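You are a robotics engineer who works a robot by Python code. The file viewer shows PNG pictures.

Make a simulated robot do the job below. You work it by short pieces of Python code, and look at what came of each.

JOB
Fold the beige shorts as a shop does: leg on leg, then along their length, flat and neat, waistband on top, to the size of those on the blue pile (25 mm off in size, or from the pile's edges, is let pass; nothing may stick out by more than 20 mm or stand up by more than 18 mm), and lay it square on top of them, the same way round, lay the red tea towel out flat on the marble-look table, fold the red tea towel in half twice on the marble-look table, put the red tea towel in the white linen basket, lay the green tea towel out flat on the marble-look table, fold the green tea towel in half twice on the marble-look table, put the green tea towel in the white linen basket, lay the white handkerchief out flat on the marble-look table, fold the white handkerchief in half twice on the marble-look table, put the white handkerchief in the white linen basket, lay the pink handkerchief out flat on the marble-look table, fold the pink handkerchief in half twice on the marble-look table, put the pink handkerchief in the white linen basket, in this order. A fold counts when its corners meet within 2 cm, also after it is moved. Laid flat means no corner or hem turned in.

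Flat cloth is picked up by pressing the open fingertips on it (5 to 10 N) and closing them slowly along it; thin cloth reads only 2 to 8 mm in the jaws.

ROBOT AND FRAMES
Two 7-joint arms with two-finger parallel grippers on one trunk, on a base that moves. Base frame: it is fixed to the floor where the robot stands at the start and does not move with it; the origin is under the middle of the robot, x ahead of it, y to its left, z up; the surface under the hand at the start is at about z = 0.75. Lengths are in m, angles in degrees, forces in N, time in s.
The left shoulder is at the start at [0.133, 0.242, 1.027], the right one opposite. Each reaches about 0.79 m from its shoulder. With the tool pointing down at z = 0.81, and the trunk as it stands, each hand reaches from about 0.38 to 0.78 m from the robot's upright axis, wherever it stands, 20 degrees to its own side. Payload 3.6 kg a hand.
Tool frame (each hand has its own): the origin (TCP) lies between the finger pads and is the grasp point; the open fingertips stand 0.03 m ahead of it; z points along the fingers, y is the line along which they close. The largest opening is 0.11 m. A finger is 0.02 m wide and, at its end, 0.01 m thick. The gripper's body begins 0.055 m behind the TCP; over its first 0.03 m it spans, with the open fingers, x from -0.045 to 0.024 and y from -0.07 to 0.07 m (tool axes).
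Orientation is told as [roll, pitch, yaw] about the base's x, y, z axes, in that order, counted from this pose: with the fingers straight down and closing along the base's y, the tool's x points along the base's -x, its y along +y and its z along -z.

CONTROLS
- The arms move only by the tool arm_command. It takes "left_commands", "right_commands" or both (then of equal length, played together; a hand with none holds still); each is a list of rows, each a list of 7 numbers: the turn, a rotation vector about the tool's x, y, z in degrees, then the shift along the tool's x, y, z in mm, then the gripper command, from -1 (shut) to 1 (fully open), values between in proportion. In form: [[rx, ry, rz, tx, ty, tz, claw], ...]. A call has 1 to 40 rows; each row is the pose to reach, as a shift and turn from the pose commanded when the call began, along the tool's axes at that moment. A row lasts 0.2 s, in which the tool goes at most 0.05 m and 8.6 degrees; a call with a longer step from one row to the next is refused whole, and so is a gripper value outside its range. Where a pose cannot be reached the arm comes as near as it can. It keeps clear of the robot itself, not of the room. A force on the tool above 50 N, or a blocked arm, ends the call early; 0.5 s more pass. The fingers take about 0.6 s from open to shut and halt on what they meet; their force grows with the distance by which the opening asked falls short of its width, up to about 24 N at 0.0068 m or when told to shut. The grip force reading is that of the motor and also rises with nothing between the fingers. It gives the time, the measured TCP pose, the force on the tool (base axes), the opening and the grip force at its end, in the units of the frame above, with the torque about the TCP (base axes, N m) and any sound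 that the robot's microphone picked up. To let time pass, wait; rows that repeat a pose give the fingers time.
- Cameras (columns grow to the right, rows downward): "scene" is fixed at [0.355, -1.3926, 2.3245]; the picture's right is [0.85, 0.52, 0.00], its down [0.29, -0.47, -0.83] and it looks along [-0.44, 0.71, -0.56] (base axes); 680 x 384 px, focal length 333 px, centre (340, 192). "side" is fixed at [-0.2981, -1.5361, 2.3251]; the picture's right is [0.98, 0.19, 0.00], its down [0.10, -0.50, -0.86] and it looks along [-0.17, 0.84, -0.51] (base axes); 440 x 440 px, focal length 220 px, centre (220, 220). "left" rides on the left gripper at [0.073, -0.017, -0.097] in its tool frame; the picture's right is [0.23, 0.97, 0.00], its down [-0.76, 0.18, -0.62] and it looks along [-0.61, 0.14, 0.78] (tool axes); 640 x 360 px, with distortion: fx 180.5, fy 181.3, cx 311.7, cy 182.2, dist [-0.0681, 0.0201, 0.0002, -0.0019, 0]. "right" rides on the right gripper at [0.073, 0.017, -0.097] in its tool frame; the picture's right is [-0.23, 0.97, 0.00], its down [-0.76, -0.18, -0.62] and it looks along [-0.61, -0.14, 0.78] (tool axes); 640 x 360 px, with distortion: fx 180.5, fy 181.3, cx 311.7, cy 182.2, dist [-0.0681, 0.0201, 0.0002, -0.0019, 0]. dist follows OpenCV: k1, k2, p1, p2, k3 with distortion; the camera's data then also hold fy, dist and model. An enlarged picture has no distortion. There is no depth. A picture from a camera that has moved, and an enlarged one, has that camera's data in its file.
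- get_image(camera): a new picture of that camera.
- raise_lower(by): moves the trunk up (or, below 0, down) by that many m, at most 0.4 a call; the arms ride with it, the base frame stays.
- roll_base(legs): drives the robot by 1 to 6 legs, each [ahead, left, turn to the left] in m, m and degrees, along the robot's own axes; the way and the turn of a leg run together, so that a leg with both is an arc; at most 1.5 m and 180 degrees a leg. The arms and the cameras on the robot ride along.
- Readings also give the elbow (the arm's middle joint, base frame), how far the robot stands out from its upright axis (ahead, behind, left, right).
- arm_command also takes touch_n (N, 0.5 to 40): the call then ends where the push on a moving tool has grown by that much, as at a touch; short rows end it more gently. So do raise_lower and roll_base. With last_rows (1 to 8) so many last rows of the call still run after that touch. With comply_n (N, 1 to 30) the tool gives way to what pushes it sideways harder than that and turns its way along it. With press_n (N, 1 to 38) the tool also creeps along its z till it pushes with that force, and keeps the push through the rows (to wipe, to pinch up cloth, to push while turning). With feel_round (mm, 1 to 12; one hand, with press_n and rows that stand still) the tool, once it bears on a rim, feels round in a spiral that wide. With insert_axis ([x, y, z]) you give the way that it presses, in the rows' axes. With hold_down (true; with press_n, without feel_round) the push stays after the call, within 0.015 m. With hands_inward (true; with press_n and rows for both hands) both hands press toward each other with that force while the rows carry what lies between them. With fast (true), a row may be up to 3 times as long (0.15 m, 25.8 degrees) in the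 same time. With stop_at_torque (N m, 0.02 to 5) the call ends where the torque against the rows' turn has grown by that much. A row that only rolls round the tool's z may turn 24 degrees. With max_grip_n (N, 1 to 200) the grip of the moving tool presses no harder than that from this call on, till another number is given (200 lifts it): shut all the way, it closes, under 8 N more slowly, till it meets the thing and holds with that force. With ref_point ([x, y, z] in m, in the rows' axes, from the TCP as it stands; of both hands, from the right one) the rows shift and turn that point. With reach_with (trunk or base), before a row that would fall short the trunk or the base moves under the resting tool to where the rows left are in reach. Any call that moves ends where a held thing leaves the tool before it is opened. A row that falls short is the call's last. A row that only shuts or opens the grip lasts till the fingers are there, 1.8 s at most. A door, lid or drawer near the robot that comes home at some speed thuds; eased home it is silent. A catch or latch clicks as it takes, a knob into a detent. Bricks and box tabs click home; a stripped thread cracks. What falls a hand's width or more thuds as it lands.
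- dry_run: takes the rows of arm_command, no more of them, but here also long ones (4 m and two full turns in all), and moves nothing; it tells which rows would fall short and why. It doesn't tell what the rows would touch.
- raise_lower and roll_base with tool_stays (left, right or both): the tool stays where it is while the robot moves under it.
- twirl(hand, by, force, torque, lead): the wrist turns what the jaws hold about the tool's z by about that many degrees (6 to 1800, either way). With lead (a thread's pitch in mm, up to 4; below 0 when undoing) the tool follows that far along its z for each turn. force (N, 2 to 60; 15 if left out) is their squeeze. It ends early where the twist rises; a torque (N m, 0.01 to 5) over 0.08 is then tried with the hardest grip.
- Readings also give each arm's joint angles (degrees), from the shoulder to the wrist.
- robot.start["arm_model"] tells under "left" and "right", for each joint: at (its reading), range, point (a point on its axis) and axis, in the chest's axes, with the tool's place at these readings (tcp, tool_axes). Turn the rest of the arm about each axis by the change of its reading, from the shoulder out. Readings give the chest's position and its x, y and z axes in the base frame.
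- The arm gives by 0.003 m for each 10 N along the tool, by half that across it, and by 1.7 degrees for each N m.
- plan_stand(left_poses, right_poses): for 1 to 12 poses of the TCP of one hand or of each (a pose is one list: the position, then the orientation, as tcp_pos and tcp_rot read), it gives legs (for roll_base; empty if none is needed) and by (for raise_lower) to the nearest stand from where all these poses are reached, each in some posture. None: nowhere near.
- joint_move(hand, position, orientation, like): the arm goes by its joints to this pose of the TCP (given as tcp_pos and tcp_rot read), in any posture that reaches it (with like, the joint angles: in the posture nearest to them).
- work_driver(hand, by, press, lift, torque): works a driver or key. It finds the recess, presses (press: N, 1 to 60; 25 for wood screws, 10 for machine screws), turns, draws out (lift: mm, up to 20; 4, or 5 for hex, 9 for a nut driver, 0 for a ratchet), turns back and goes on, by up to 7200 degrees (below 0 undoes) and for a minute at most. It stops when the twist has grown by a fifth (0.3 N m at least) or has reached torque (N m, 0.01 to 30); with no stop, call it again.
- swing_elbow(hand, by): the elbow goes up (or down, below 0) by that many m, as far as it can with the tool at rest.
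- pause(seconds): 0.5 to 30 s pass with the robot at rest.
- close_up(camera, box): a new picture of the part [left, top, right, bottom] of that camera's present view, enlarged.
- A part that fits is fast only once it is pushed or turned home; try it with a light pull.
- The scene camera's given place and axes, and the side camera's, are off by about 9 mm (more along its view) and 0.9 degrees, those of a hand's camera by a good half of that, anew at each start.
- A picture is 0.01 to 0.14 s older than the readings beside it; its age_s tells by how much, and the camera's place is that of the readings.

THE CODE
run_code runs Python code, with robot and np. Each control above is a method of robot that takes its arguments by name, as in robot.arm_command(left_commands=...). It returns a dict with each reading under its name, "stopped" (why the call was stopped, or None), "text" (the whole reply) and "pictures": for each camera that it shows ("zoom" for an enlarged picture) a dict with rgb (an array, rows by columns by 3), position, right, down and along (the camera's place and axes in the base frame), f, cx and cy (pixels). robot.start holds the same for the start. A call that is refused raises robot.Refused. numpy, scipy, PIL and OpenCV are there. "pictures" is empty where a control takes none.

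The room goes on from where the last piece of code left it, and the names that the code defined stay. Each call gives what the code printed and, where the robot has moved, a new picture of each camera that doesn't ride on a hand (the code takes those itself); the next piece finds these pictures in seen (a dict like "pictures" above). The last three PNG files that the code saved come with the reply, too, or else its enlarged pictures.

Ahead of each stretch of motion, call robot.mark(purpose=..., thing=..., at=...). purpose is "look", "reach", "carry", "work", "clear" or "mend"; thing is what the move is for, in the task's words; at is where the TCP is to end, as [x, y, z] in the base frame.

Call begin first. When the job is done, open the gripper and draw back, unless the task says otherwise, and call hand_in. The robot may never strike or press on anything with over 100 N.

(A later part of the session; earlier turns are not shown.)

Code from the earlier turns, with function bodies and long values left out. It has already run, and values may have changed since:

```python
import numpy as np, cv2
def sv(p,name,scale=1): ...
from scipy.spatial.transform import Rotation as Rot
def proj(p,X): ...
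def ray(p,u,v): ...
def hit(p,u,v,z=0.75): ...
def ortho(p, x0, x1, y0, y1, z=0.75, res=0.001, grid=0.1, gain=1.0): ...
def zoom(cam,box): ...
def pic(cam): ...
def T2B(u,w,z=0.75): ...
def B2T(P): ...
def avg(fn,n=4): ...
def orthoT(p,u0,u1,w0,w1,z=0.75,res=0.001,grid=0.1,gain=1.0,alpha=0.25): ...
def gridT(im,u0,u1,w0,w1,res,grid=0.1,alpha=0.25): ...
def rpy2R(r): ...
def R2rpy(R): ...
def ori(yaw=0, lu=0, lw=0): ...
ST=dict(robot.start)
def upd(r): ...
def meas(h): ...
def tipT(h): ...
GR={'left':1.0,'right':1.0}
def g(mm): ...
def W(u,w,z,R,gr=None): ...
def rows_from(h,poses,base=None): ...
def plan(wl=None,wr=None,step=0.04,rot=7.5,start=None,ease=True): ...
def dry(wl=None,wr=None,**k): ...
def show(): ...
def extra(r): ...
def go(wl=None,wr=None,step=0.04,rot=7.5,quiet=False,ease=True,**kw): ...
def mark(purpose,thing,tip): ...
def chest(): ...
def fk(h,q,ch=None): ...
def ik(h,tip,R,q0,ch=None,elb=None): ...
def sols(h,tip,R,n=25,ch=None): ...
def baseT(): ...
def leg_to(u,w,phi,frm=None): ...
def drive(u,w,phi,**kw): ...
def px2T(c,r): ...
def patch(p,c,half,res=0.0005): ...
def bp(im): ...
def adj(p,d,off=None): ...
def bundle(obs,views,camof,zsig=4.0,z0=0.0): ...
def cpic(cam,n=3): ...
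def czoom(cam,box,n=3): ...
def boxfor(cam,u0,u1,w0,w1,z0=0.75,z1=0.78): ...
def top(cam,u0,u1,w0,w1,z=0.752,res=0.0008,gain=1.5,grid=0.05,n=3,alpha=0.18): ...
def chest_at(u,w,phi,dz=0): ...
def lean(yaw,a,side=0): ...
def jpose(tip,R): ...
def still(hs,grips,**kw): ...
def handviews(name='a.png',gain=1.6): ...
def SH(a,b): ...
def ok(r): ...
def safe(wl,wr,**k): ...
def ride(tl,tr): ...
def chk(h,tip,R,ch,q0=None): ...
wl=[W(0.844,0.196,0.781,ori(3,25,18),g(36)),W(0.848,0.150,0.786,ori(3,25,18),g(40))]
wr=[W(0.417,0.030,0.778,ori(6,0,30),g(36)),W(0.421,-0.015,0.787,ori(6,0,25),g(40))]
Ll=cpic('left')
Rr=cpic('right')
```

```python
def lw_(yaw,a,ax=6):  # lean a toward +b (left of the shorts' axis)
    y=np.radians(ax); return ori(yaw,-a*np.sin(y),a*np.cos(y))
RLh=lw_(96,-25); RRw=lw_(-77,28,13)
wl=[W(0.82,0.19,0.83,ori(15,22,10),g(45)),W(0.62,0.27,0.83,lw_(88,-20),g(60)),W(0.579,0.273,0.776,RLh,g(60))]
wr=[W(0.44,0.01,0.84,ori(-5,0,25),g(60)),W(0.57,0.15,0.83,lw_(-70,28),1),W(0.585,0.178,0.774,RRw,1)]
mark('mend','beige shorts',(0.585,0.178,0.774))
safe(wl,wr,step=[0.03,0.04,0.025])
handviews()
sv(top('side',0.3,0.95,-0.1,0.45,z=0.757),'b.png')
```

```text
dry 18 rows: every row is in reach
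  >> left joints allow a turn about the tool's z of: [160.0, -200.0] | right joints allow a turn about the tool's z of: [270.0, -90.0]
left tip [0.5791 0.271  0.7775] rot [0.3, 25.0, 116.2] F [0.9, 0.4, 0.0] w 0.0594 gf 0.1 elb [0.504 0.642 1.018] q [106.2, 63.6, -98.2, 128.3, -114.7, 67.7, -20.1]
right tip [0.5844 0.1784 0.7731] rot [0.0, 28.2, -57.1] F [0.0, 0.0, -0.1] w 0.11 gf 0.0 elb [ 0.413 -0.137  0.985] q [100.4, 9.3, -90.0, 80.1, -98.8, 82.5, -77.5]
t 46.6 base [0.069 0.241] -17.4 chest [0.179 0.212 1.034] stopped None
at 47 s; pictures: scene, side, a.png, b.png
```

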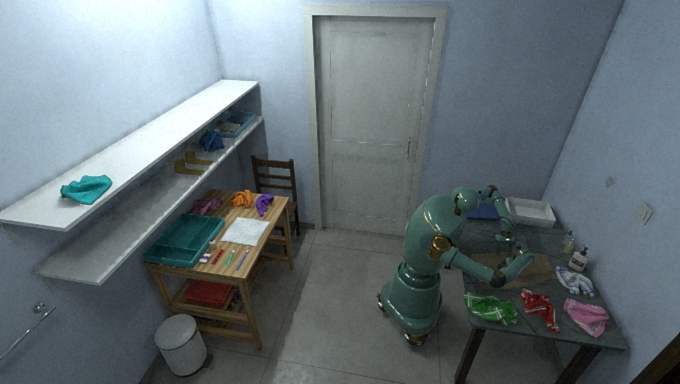

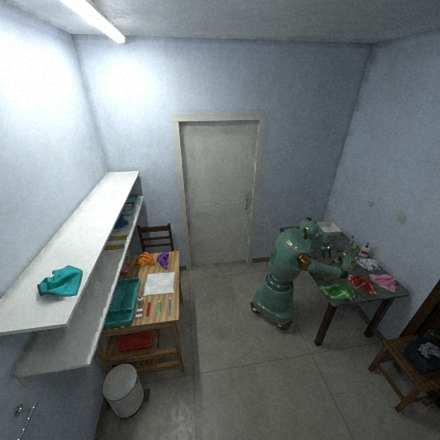

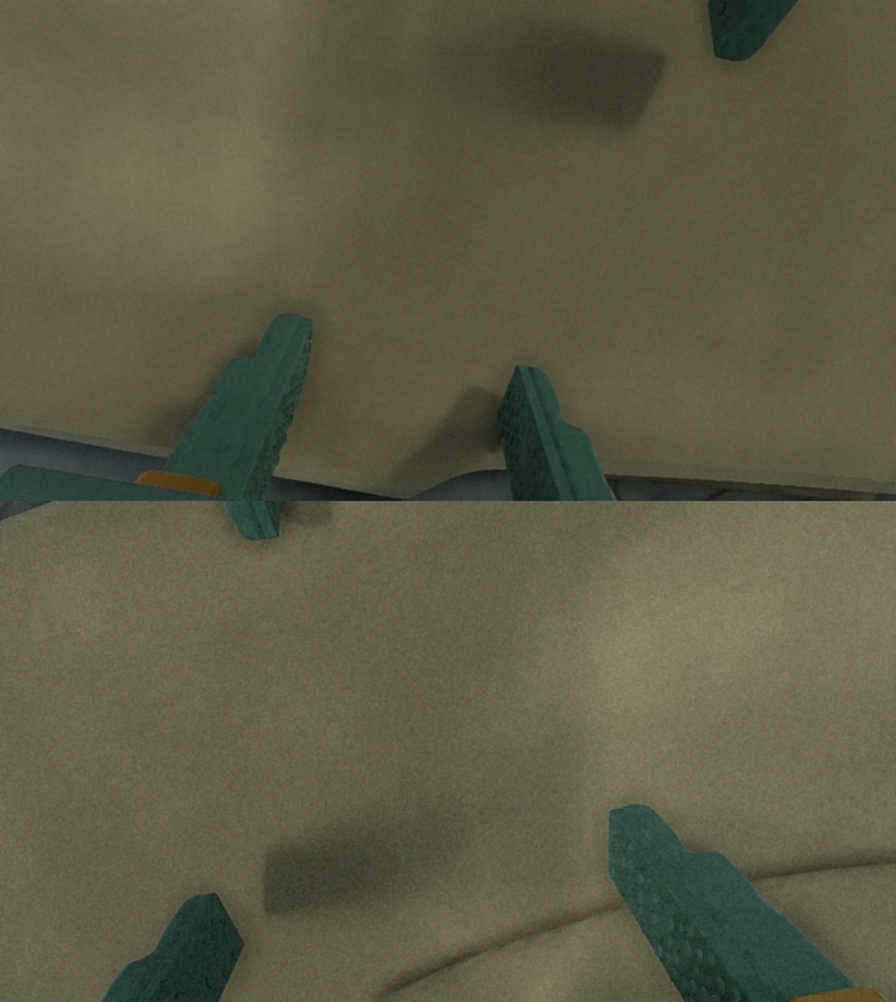

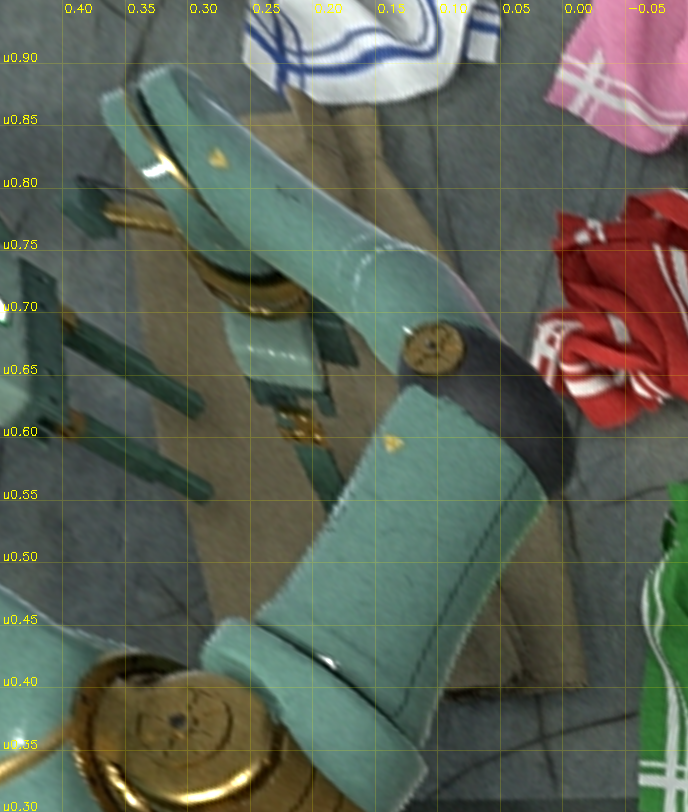

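```python
def runposes(poses,**kw):
    r=upd(robot.arm_command(**{h+'_commands':rows_from(h,poses[h]) for h in poses},**kw)); extra(r)
    for h in poses: GR[h]=float(poses[h][-1][2])
    return r
mark('mend','beige shorts',(0.579,0.275,0.765))
runposes({'left':[W(0.579,0.277,0.771,RLh,g(60))]*6},press_n=8,hold_down=True); show()
mark('mend','beige shorts',(0.61,0.04,0.763))
ps=[W(0.585,0.176,0.767,RRw,1)]*4+[W(0.585+0.025*s,0.176-0.135*s,0.767,RRw,1) for s in np.linspace(0,1,15)[1:]]
runposes({'right':ps},press_n=2.5); show()
handviews()
sv(top('scene',0.3,0.95,-0.1,0.45,z=0.757),'b.png')
```

```text
>> left_mean force: [0.98, 0.72, 1.89] | left_still pressing with: 8 | right_mean force: [-0.03, 0.1, -0.05] | left joints allow a turn about the tool's z of: [160.0, -200.0]
left tip [0.5796 0.2732 0.7624] rot [-0.3, 25.0, 116.0] F [1.0, 0.8, 5.3] w 0.0592 gf 0.0 elb [0.504 0.643 1.011] q [104.1, 63.7, -99.0, 128.0, -117.0, 65.8, -19.5]
right tip [0.584  0.1783 0.7737] rot [0.1, 28.1, -57.0] F [0.0, 0.0, 0.0] w 0.11 gf 0.1 elb [ 0.413 -0.138  0.985] q [100.4, 9.3, -90.0, 80.2, -98.9, 82.5, -77.5]
t 48.0 base [0.069 0.241] -17.4 chest [0.178 0.212 1.034] stopped None
  >> left_still pressing with: 8 | right joints allow a turn about the tool's z of: [270.0, -70.0]
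left tip [0.5795 0.2707 0.7622] rot [-0.4, 25.5, 115.9] F [2.3, -2.3, 10.7] w 0.0591 gf 0.1 elb [0.504 0.642 1.01 ] q [103.7, 63.3, -98.9, 127.8, -117.1, 65.1, -19.2]
right tip [0.6077 0.0537 0.7555] rot [-0.5, 28.5, -57.4] F [-3.2, 7.0, 12.4] w 0.1099 gf 0.2 elb [ 0.385 -0.193  0.985] q [100.2, 20.7, -91.8, 73.4, -94.2, 87.8, -98.1]
t 52.1 base [0.069 0.241] -17.4 chest [0.177 0.212 1.034] stopped None
at 53 s; pictures: scene, side, a.png, b.png
```

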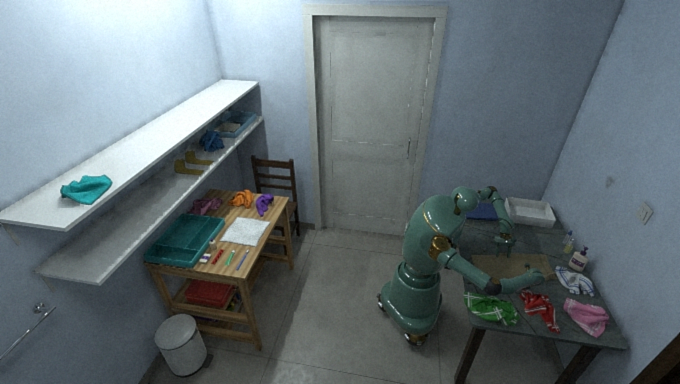

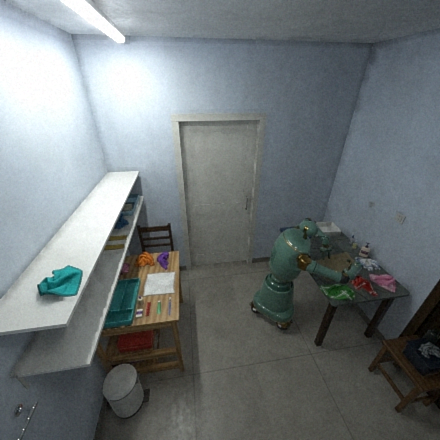

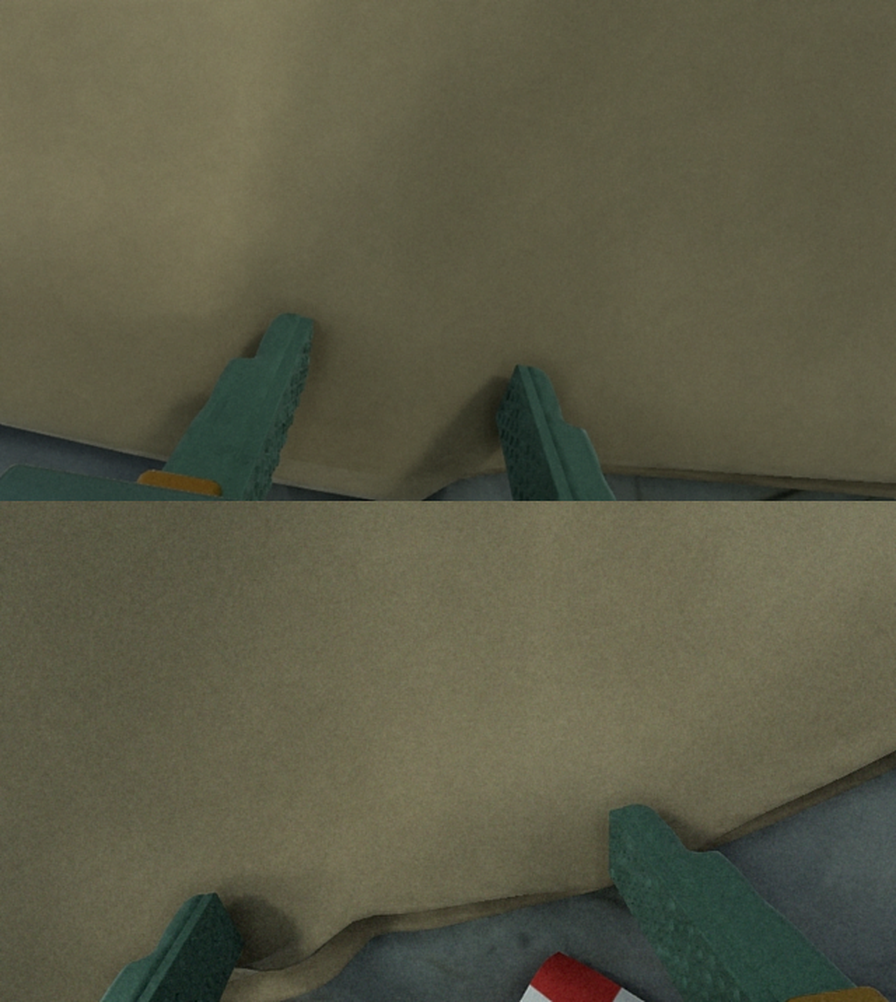

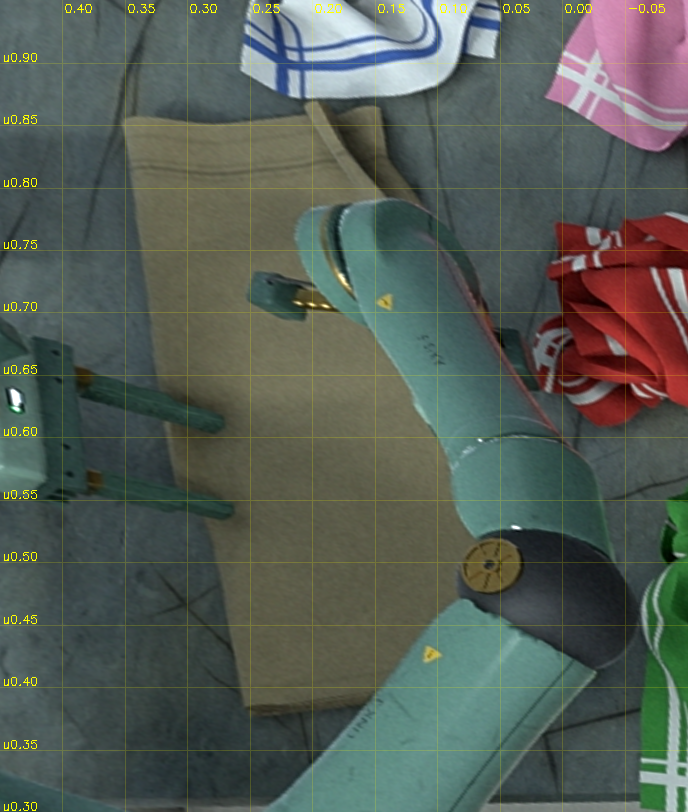

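```python
Ll=cpic('left');Rr=cpic('right')
sv(np.clip(np.vstack([Ll['rgb'][:240],Rr['rgb'][:240]])*1.6,0,255),'a.png',2)
sv(np.hstack([orthoT(Rr,0.3,0.95,-0.1,0.45,z=0.757,res=0.0008,gain=1.6,grid=0.05,alpha=0.12),top('side',0.3,0.95,-0.1,0.45,z=0.757)]),'b.png')
```

```text
at 53 s; pictures: a.png, b.png
```

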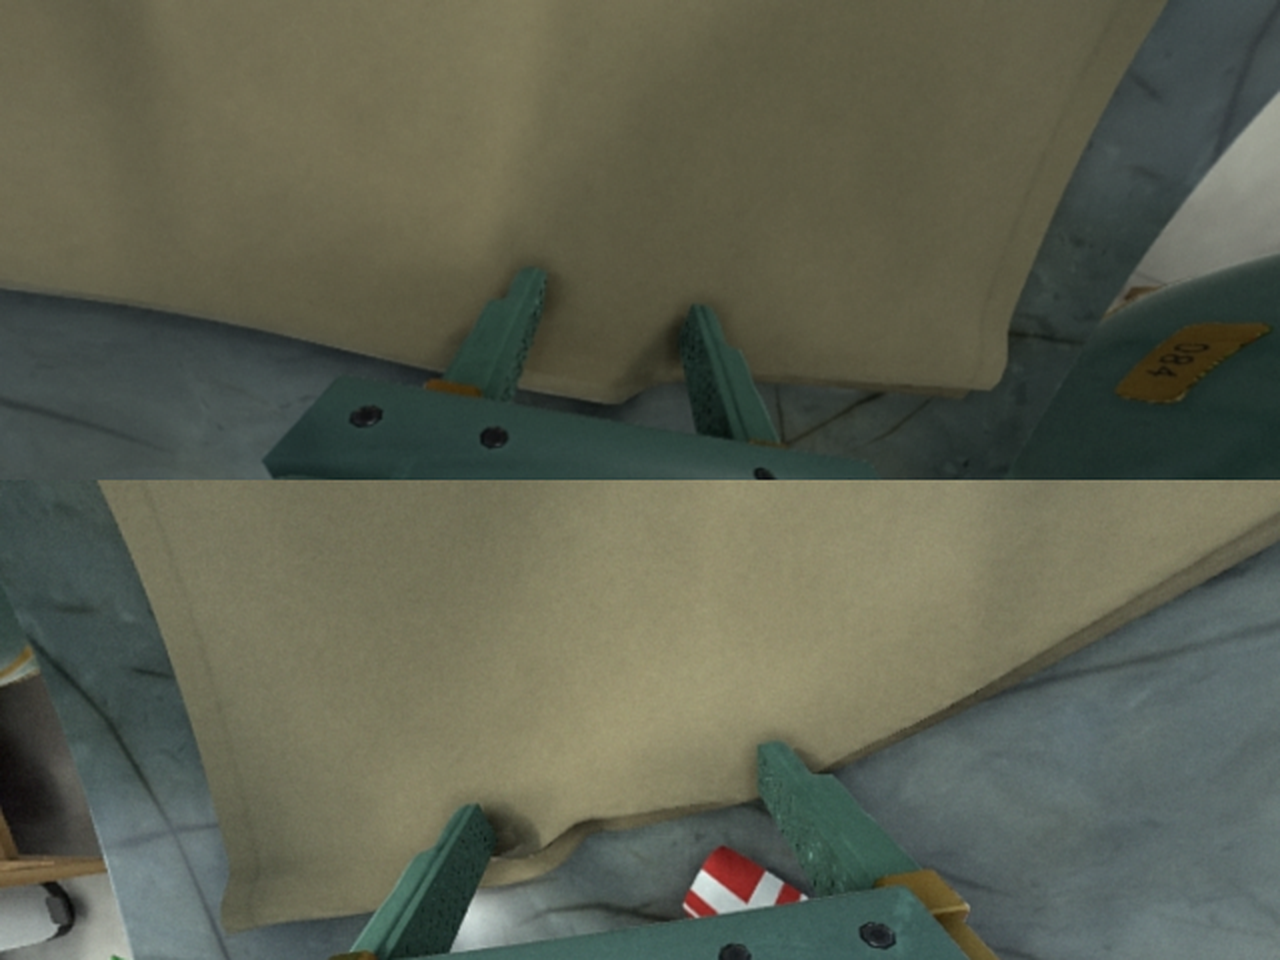

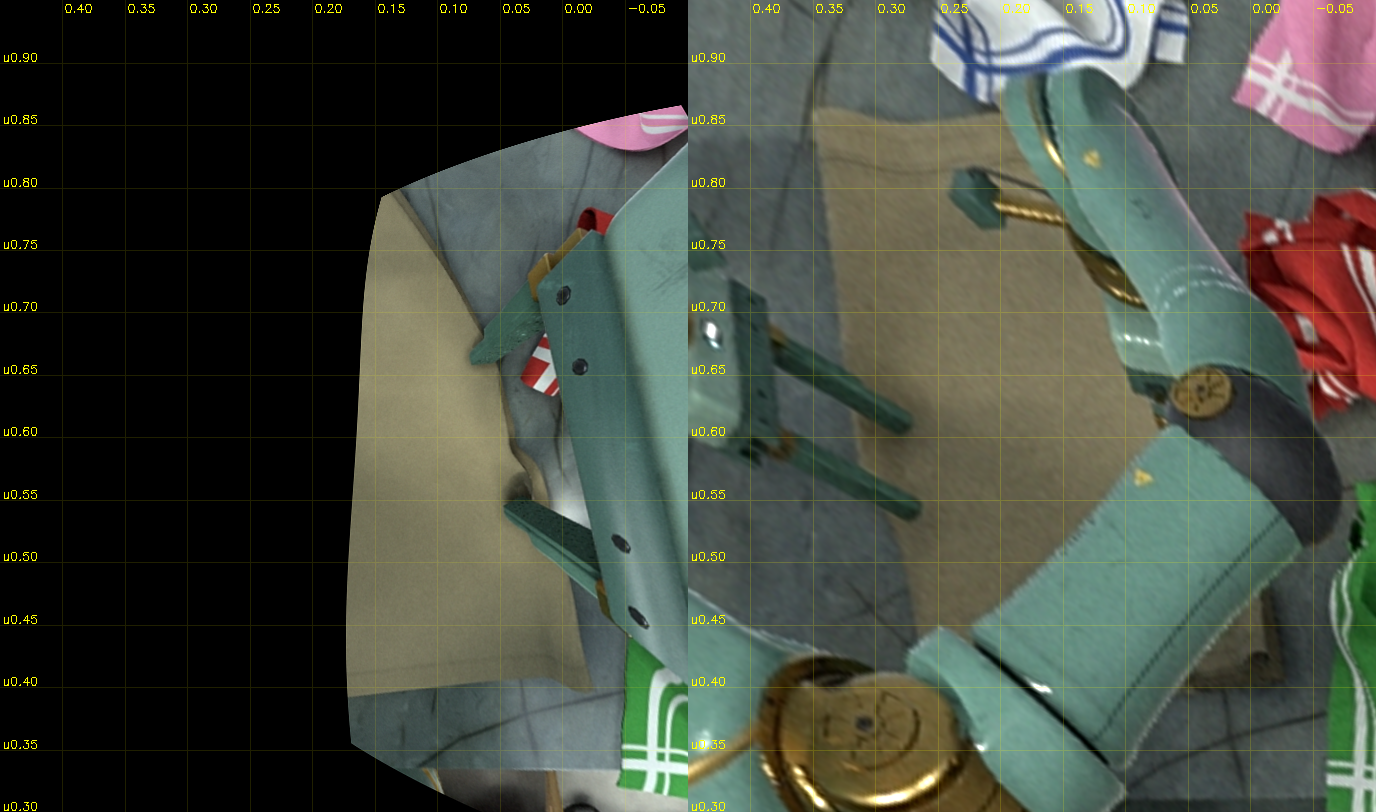

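```python
R8=lw_(-84,6)
mark('mend','beige shorts',(0.478,0.0,0.757))
safe(None,[W(0.60,0.05,0.778,lw_(-79,22),1),W(0.50,0.062,0.785,R8,1),W(0.474,0.055,0.760,R8,1),W(0.479,0.012,0.7585,R8,1)],step=[0.025,0.04,0.02,0.015])
r=still(['right'],[1]*4,press_n=4); show()
Rr=cpic('right'); sv(np.clip(Rr['rgb'][:240]*1.6,0,255),'a.png',2)
```

```text
dry 10 rows: every row is in reach
  >> left_still pressing with: 8 | right joints allow a turn about the tool's z of: [260.0, -120.0]
left tip [0.5794 0.2709 0.7623] rot [-0.3, 25.3, 115.9] F [0.7, -1.1, 8.8] w 0.0592 gf 0.0 elb [0.504 0.642 1.011] q [103.9, 63.4, -98.8, 127.9, -117.1, 65.5, -19.3]
right tip [0.479  0.0084 0.7538] rot [0.2, 5.7, -64.2] F [-0.7, 2.1, 3.5] w 0.11 gf 0.1 elb [ 0.334 -0.257  1.031] q [110.3, 35.7, -103.0, 117.8, -117.1, 87.8, -57.2]
t 55.4 base [0.069 0.241] -17.4 chest [0.178 0.212 1.034] stopped None
  >> left_mean force: [0.61, -1.29, 8.72] | left_still pressing with: 8 | right_mean force: [-0.37, 2.14, 3.98] | right joints allow a turn about the tool's z of: [260.0, -120.0]
left tip [0.5794 0.2709 0.7622] rot [-0.3, 25.3, 115.9] F [0.5, -1.3, 9.0] w 0.0592 gf 0.1 elb [0.504 0.642 1.011] q [103.9, 63.4, -98.8, 127.9, -117.1, 65.5, -19.3]
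right tip [0.4792 0.0081 0.7537] rot [0.2, 5.6, -64.1] F [-0.8, 2.3, 3.4] w 0.11 gf 0.1 elb [ 0.336 -0.256  1.031] q [110.4, 35.6, -103.0, 117.7, -117.1, 87.9, -57.3]
t 56.5 base [0.069 0.241] -17.4 chest [0.178 0.212 1.034] stopped None
at 57 s; pictures: scene, side, a.png
```

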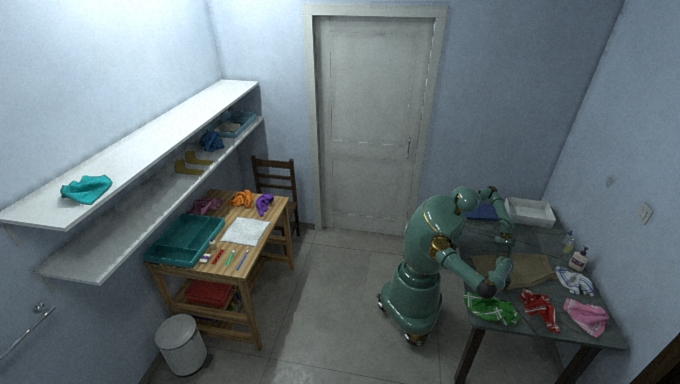

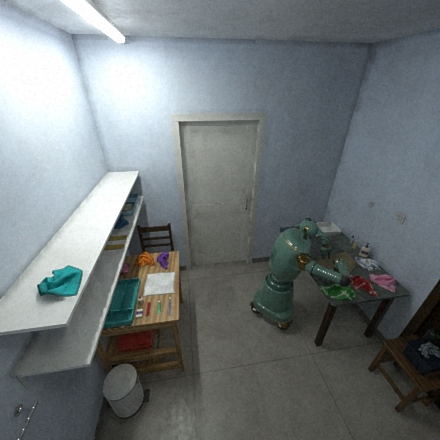

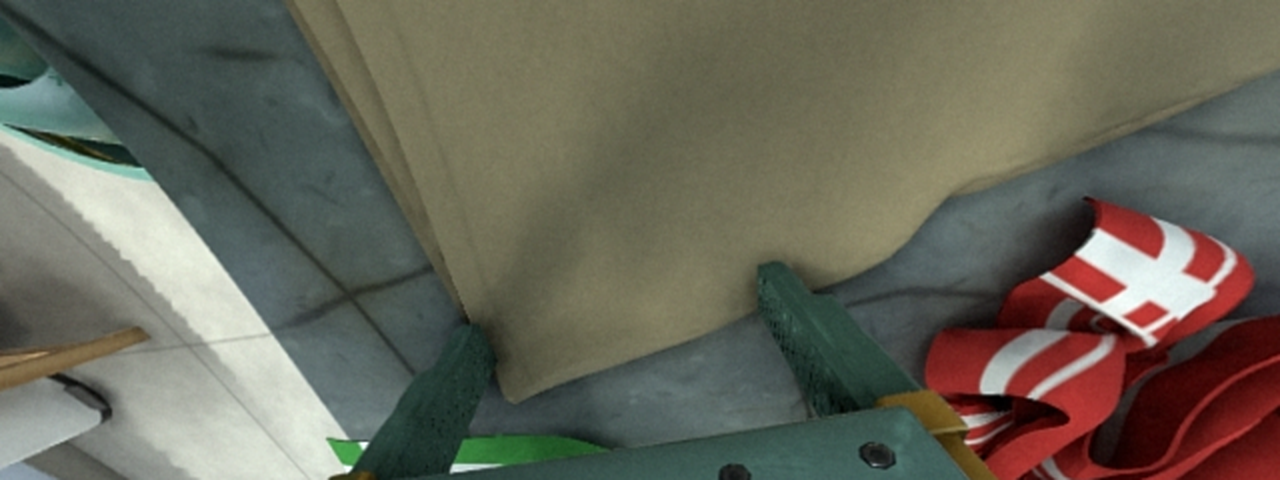

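```python
def cmdpose(h):
    p,R=meas(h); F=np.array(ST[h+'_force'],float)
    if np.linalg.norm(F)<2.0: return p,R
    Ft=R.T@F; return p-R@(Ft*np.array([0.00015,0.00015,0.0003])),R
def rows_from(h,poses,base=None):
    p0,R0_=base if base is not None else cmdpose(h)
    out=[]
    for tip,R,gr in poses:
        p=tip-0.03*R[:,2]
        rv=Rot.from_matrix(R0_.T@R).as_rotvec(degrees=True)
        out.append([*map(float,rv),*map(float,R0_.T@(p-p0)*1000),float(gr)])
    return out
RRh=lw_(-84,10)
mark('reach','beige shorts',(0.603,0.05,0.81))
safe(None,[W(0.49,0.012,0.80,R8,g(90)),W(0.60,0.045,0.83,RRh,g(60))],step=[0.03,0.04])
Rr=cpic('right')
sv(np.hstack([orthoT(Rr,0.3,0.95,-0.1,0.45,z=0.758,res=0.0008,gain=1.6,grid=0.05,alpha=0.12),top('scene',0.3,0.95,-0.1,0.45,z=0.758)]),'b.png')
sv(np.clip(Rr['rgb'][:240]*1.6,0,255),'a.png',2)
```

```text
dry 6 rows: every row is in reach
  >> left_still pressing with: 8 | right joints allow a turn about the tool's z of: [270.0, -90.0]
left tip [0.5796 0.271  0.7622] rot [-0.3, 25.2, 115.9] F [0.1, -0.5, 9.3] w 0.0591 gf 0.0 elb [0.504 0.642 1.011] q [103.9, 63.4, -98.9, 127.9, -117.0, 65.5, -19.4]
right tip [0.5998 0.0463 0.8286] rot [0.2, 9.7, -63.7] F [0.2, 0.1, -0.2] w 0.0601 gf 0.0 elb [ 0.39  -0.186  1.063] q [115.8, 19.2, -97.3, 85.5, -103.9, 94.7, -77.5]
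t 58.8 base [0.069 0.241] -17.4 chest [0.178 0.212 1.034] stopped None
at 59 s; pictures: scene, side, b.png, a.png
```

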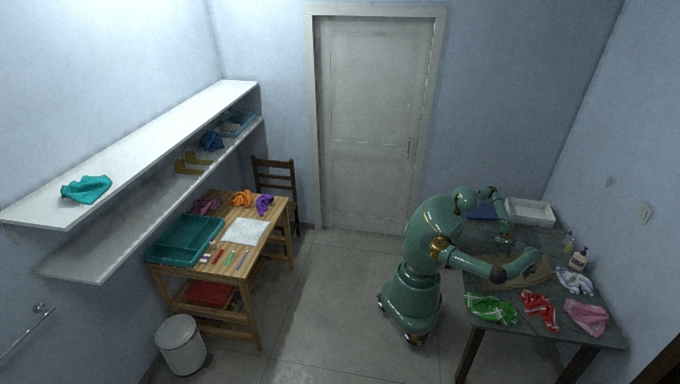

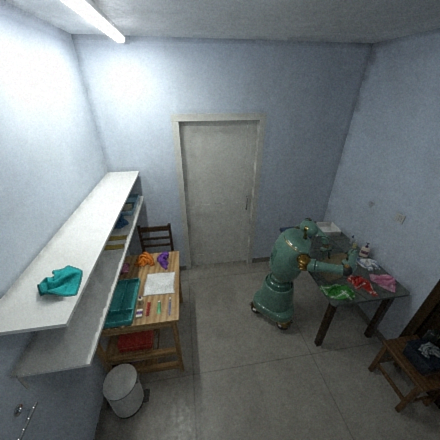

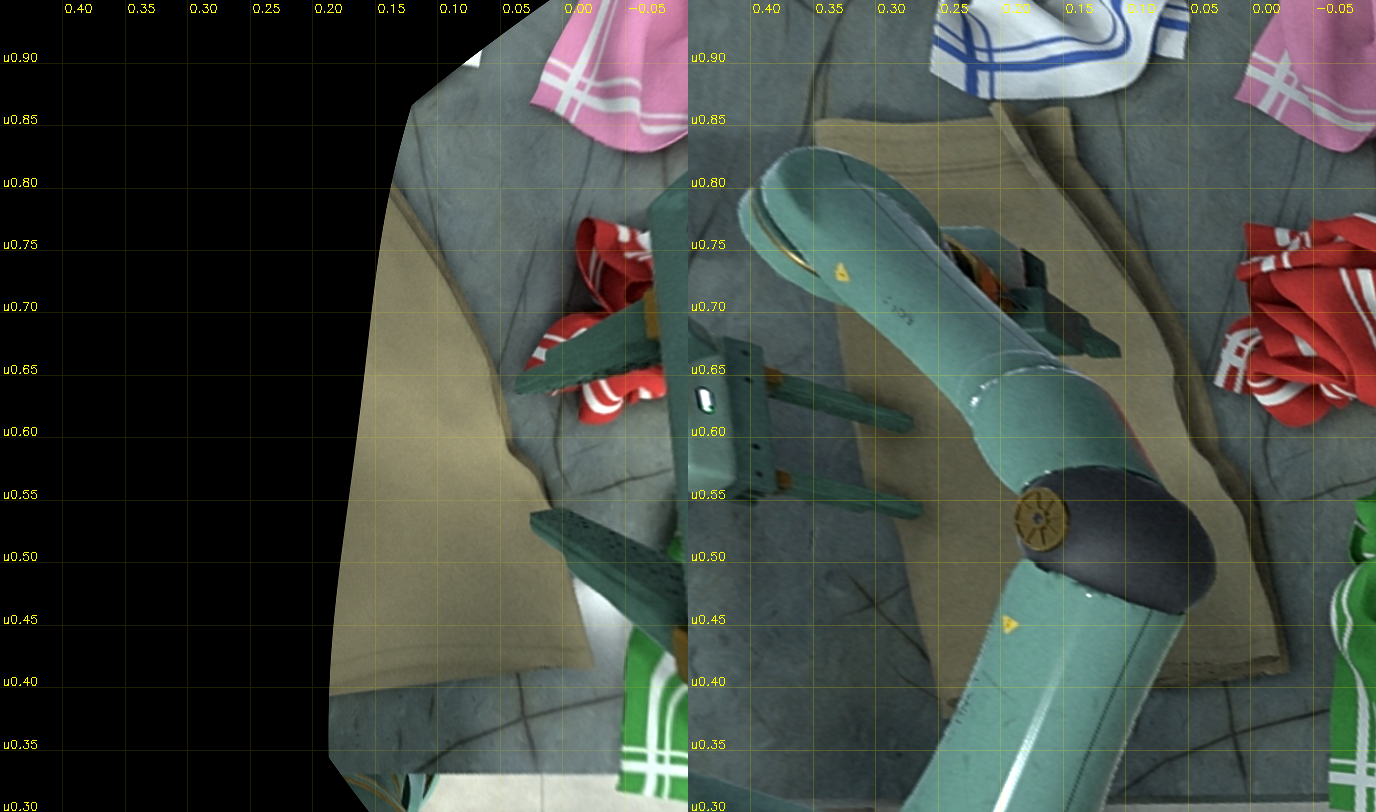

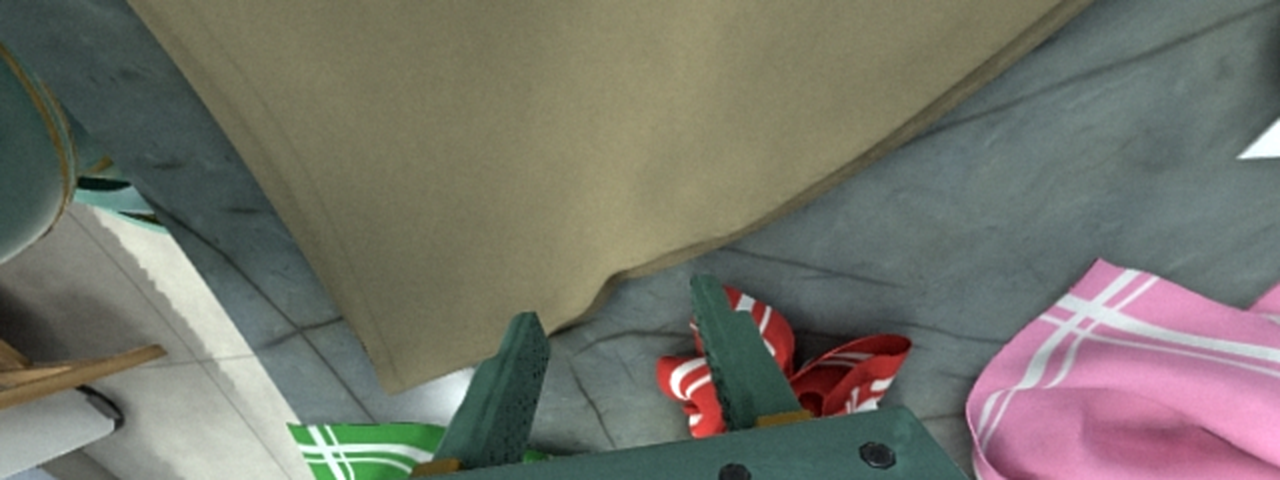

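```python
mark('reach','beige shorts',(0.602,0.066,0.757))
go(None,[W(0.602,0.064,0.762,RRh,g(60))],step=0.03,quiet=True)
r=still(['left','right'],[g(60)]*5+[g(x) for x in (52,44,36,28,20,10,0,0)],press_n=8); show()
handviews()
sv(top('scene',0.3,0.95,-0.1,0.45,z=0.758),'b.png')
```

```text
>> left_still pressing with: 8 | right joints allow a turn about the tool's z of: [270.0, -100.0]
  >> left_mean force: [1.2, 0.08, 8.99] | right_mean force: [-0.31, -0.08, 6.3] | left joints allow a turn about the tool's z of: [160.0, -200.0] | right joints allow a turn about the tool's z of: [270.0, -100.0]
left tip [0.5796 0.2714 0.7623] rot [-0.6, 25.1, 115.8] F [2.4, 0.2, 8.0] w 0.0113 gf 24.5 elb [0.504 0.642 1.01 ] q [103.8, 63.4, -98.7, 128.0, -117.5, 65.8, -19.3]
right tip [0.6025 0.0665 0.7536] rot [0.0, 10.2, -63.8] F [0.0, 1.3, 7.6] w 0.0083 gf 15.2 elb [ 0.401 -0.17   1.019] q [107.5, 15.7, -99.5, 82.7, -107.4, 87.3, -73.6]
t 63.6 base [0.069 0.241] -17.4 chest [0.178 0.212 1.034] stopped None
at 64 s; pictures: scene, side, a.png, b.png
```

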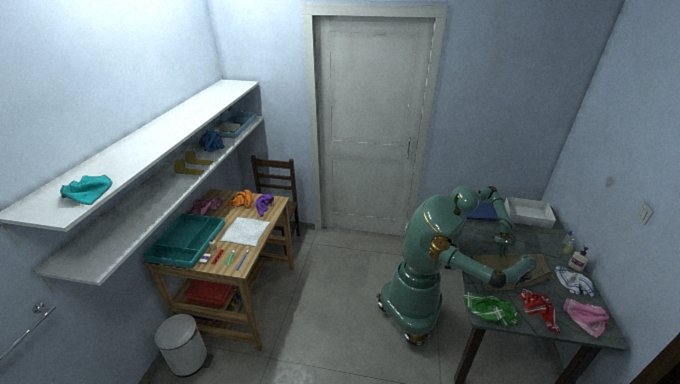

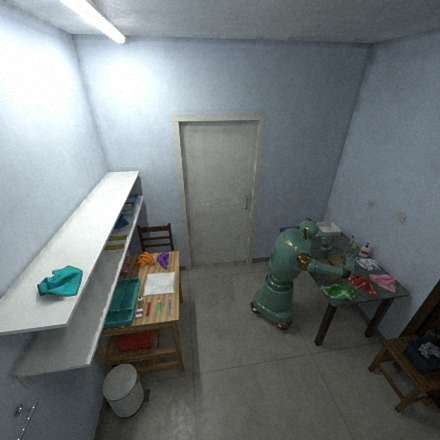

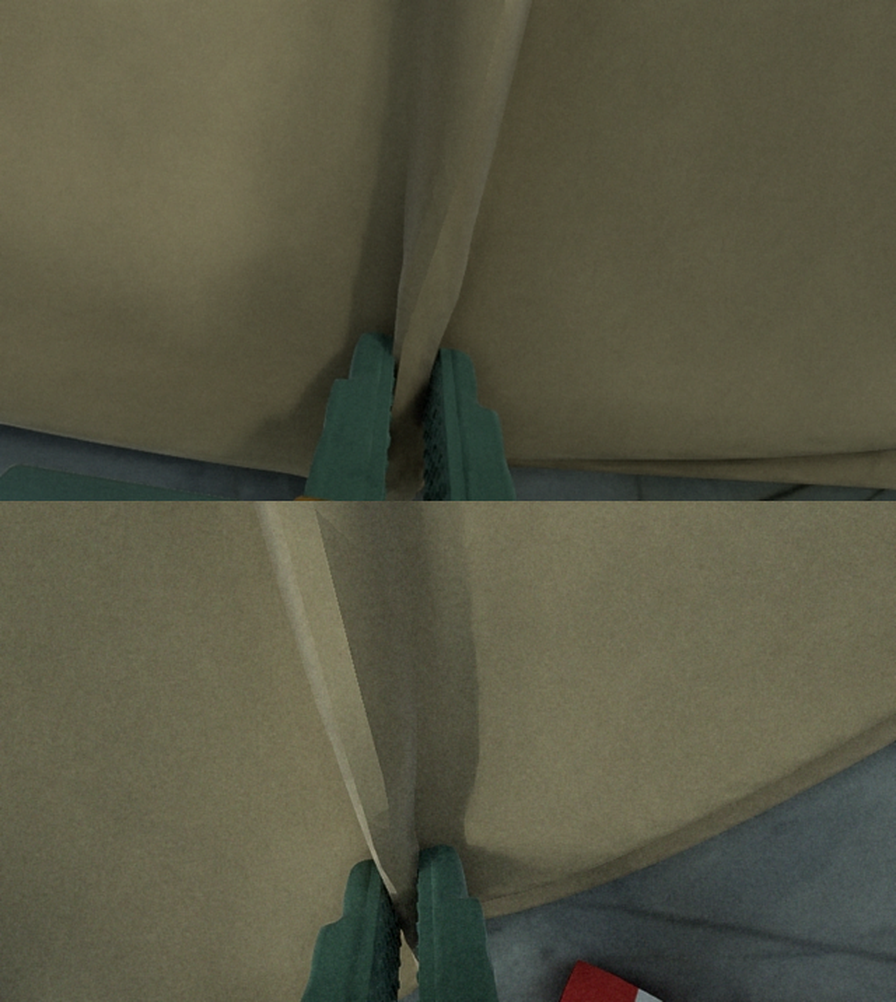

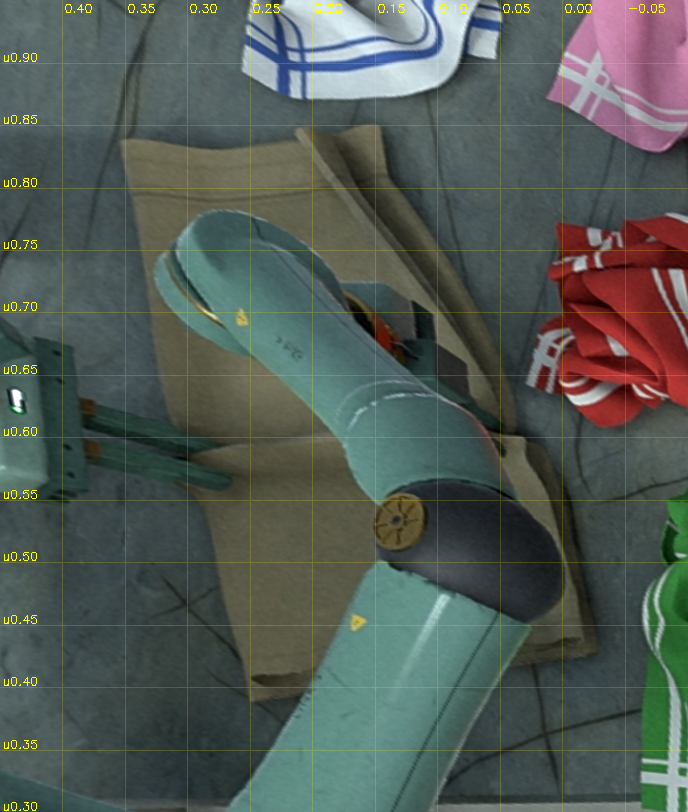

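```python
mark('work','beige shorts',(0.60,0.066,0.82))
safe([W(0.5796,0.2714,0.826,lw_(96,-25))],[W(0.6025,0.0655,0.818,RRh)],step=0.015)
sv(np.clip(czoom('scene',[465,235,560,305],4)['rgb']*1.7,0,255),'b.png',2)
sv(np.clip(czoom('side',[300,235,370,305],4)['rgb']*1.7,0,255),'c.png',2)
Ll=cpic('left');Rr=cpic('right')
sv(np.clip(np.vstack([Ll['rgb'][:240],Rr['rgb'][:240]])*1.6,0,255),'a.png',2)
```

```text
dry 6 rows: every row is in reach
  >> left joints allow a turn about the tool's z of: [150.0, -200.0] | right joints allow a turn about the tool's z of: [270.0, -90.0]
left tip [0.5808 0.2712 0.8246] rot [0.3, 24.8, 116.1] F [1.2, 0.0, -0.6] w 0.0078 gf 16.7 elb [0.502 0.644 1.033] q [110.8, 64.1, -93.5, 128.9, -109.8, 74.9, -23.2]
right tip [0.6022 0.0656 0.8163] rot [-0.1, 10.0, -63.9] F [-0.3, 0.6, -0.9] w 0.008 gf 14.2 elb [ 0.399 -0.173  1.056] q [114.4, 16.4, -97.5, 84.1, -104.1, 93.3, -75.3]
t 65.8 base [0.069 0.241] -17.4 chest [0.178 0.212 1.034] stopped None
at 66 s; pictures: scene, side, b.png, c.png, a.png
```

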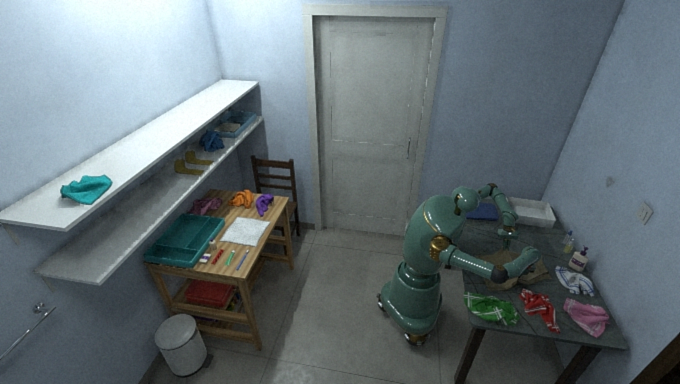

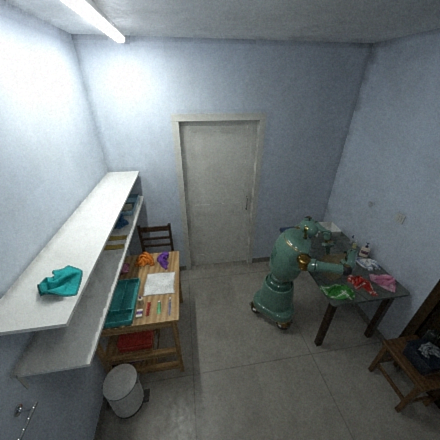

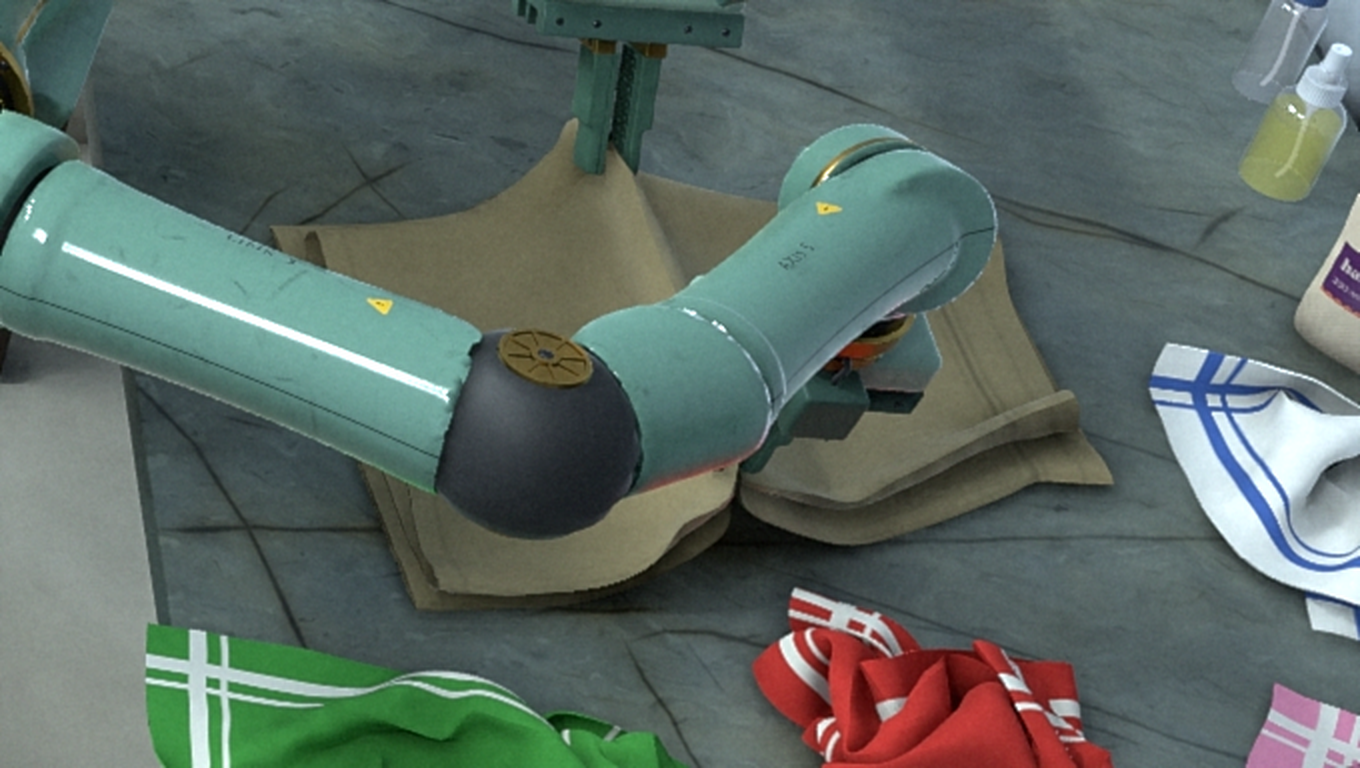

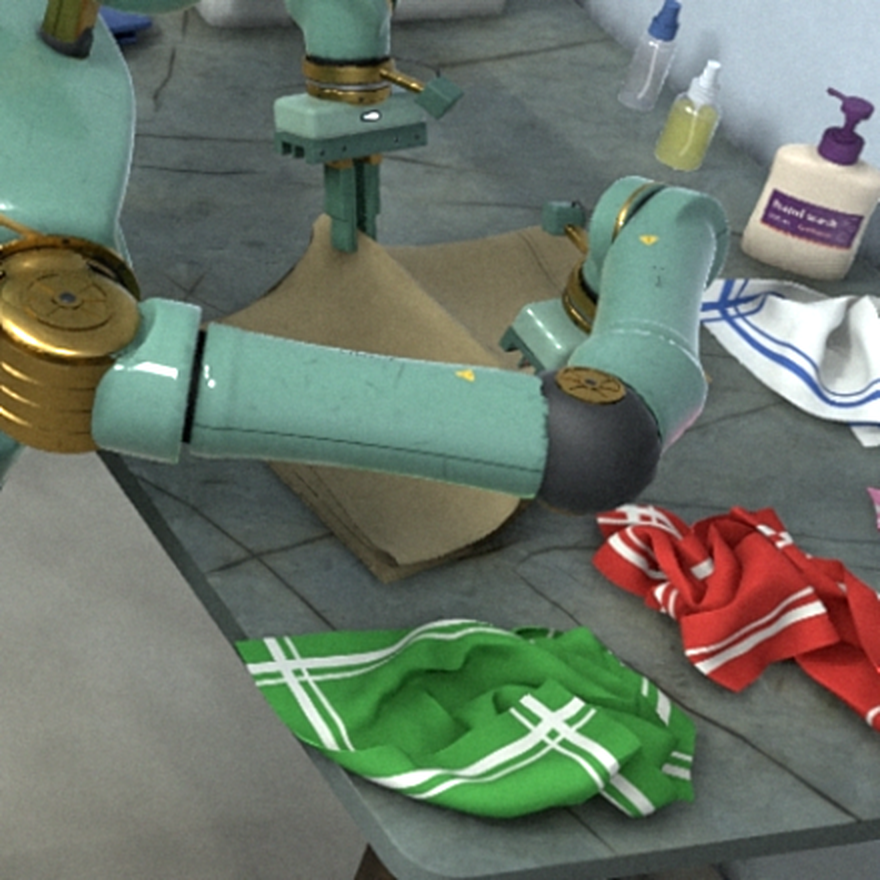

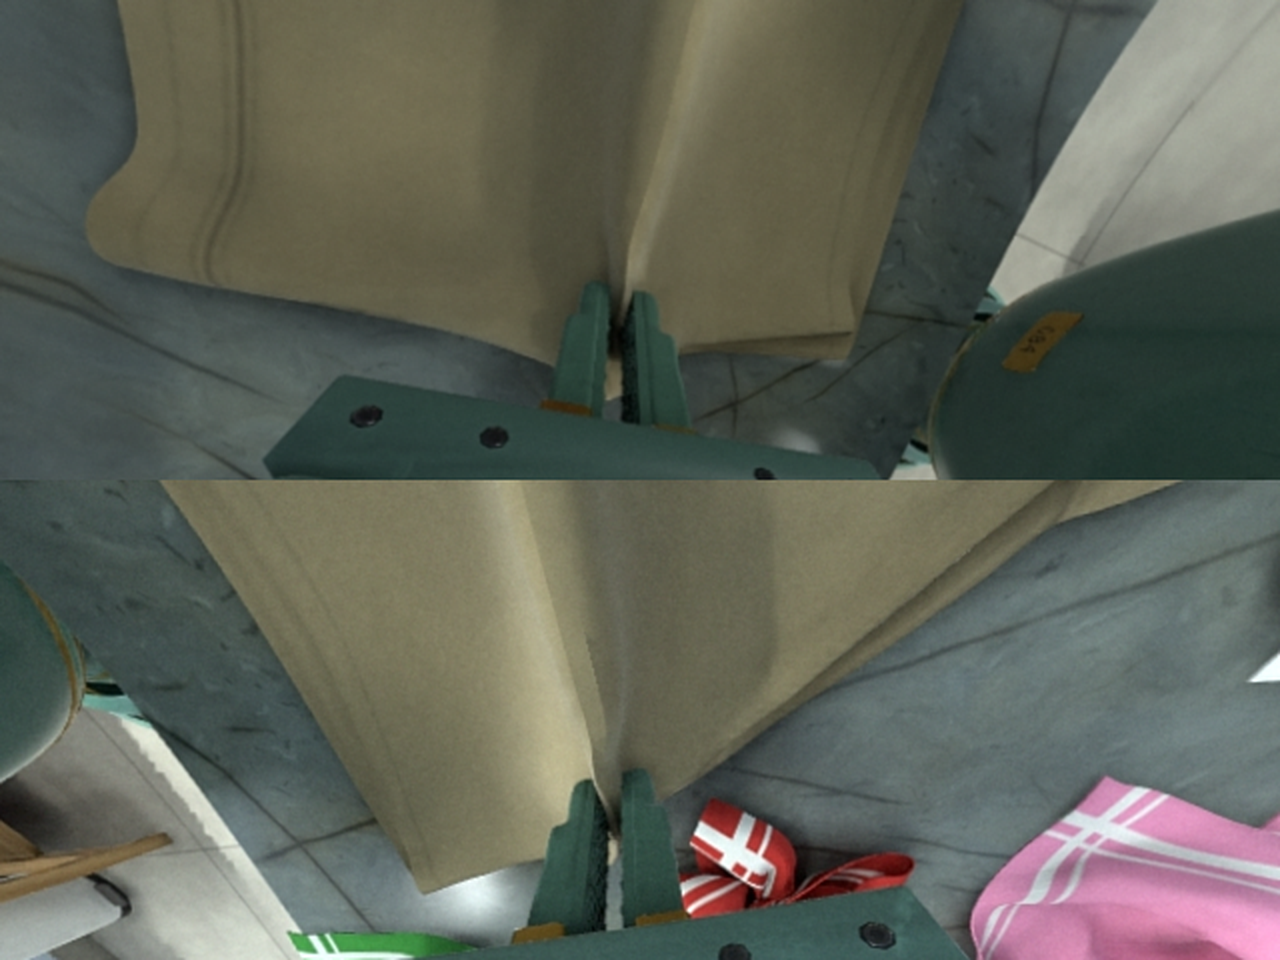

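```python
a=czoom('scene',[498,262,548,292],6)['rgb']; b=czoom('scene',[480,237,530,267],6)['rgb']
sv(np.clip(np.vstack([a,b])*2.0,0,255),'b.png',1.5)
a=czoom('left',[260,120,360,215],4)['rgb']; b=czoom('right',[260,120,360,215],4)['rgb']
sv(np.clip(np.vstack([a,b])*2.0,0,255),'a.png',1.5)
```

```text
at 66 s; pictures: b.png, a.png
```

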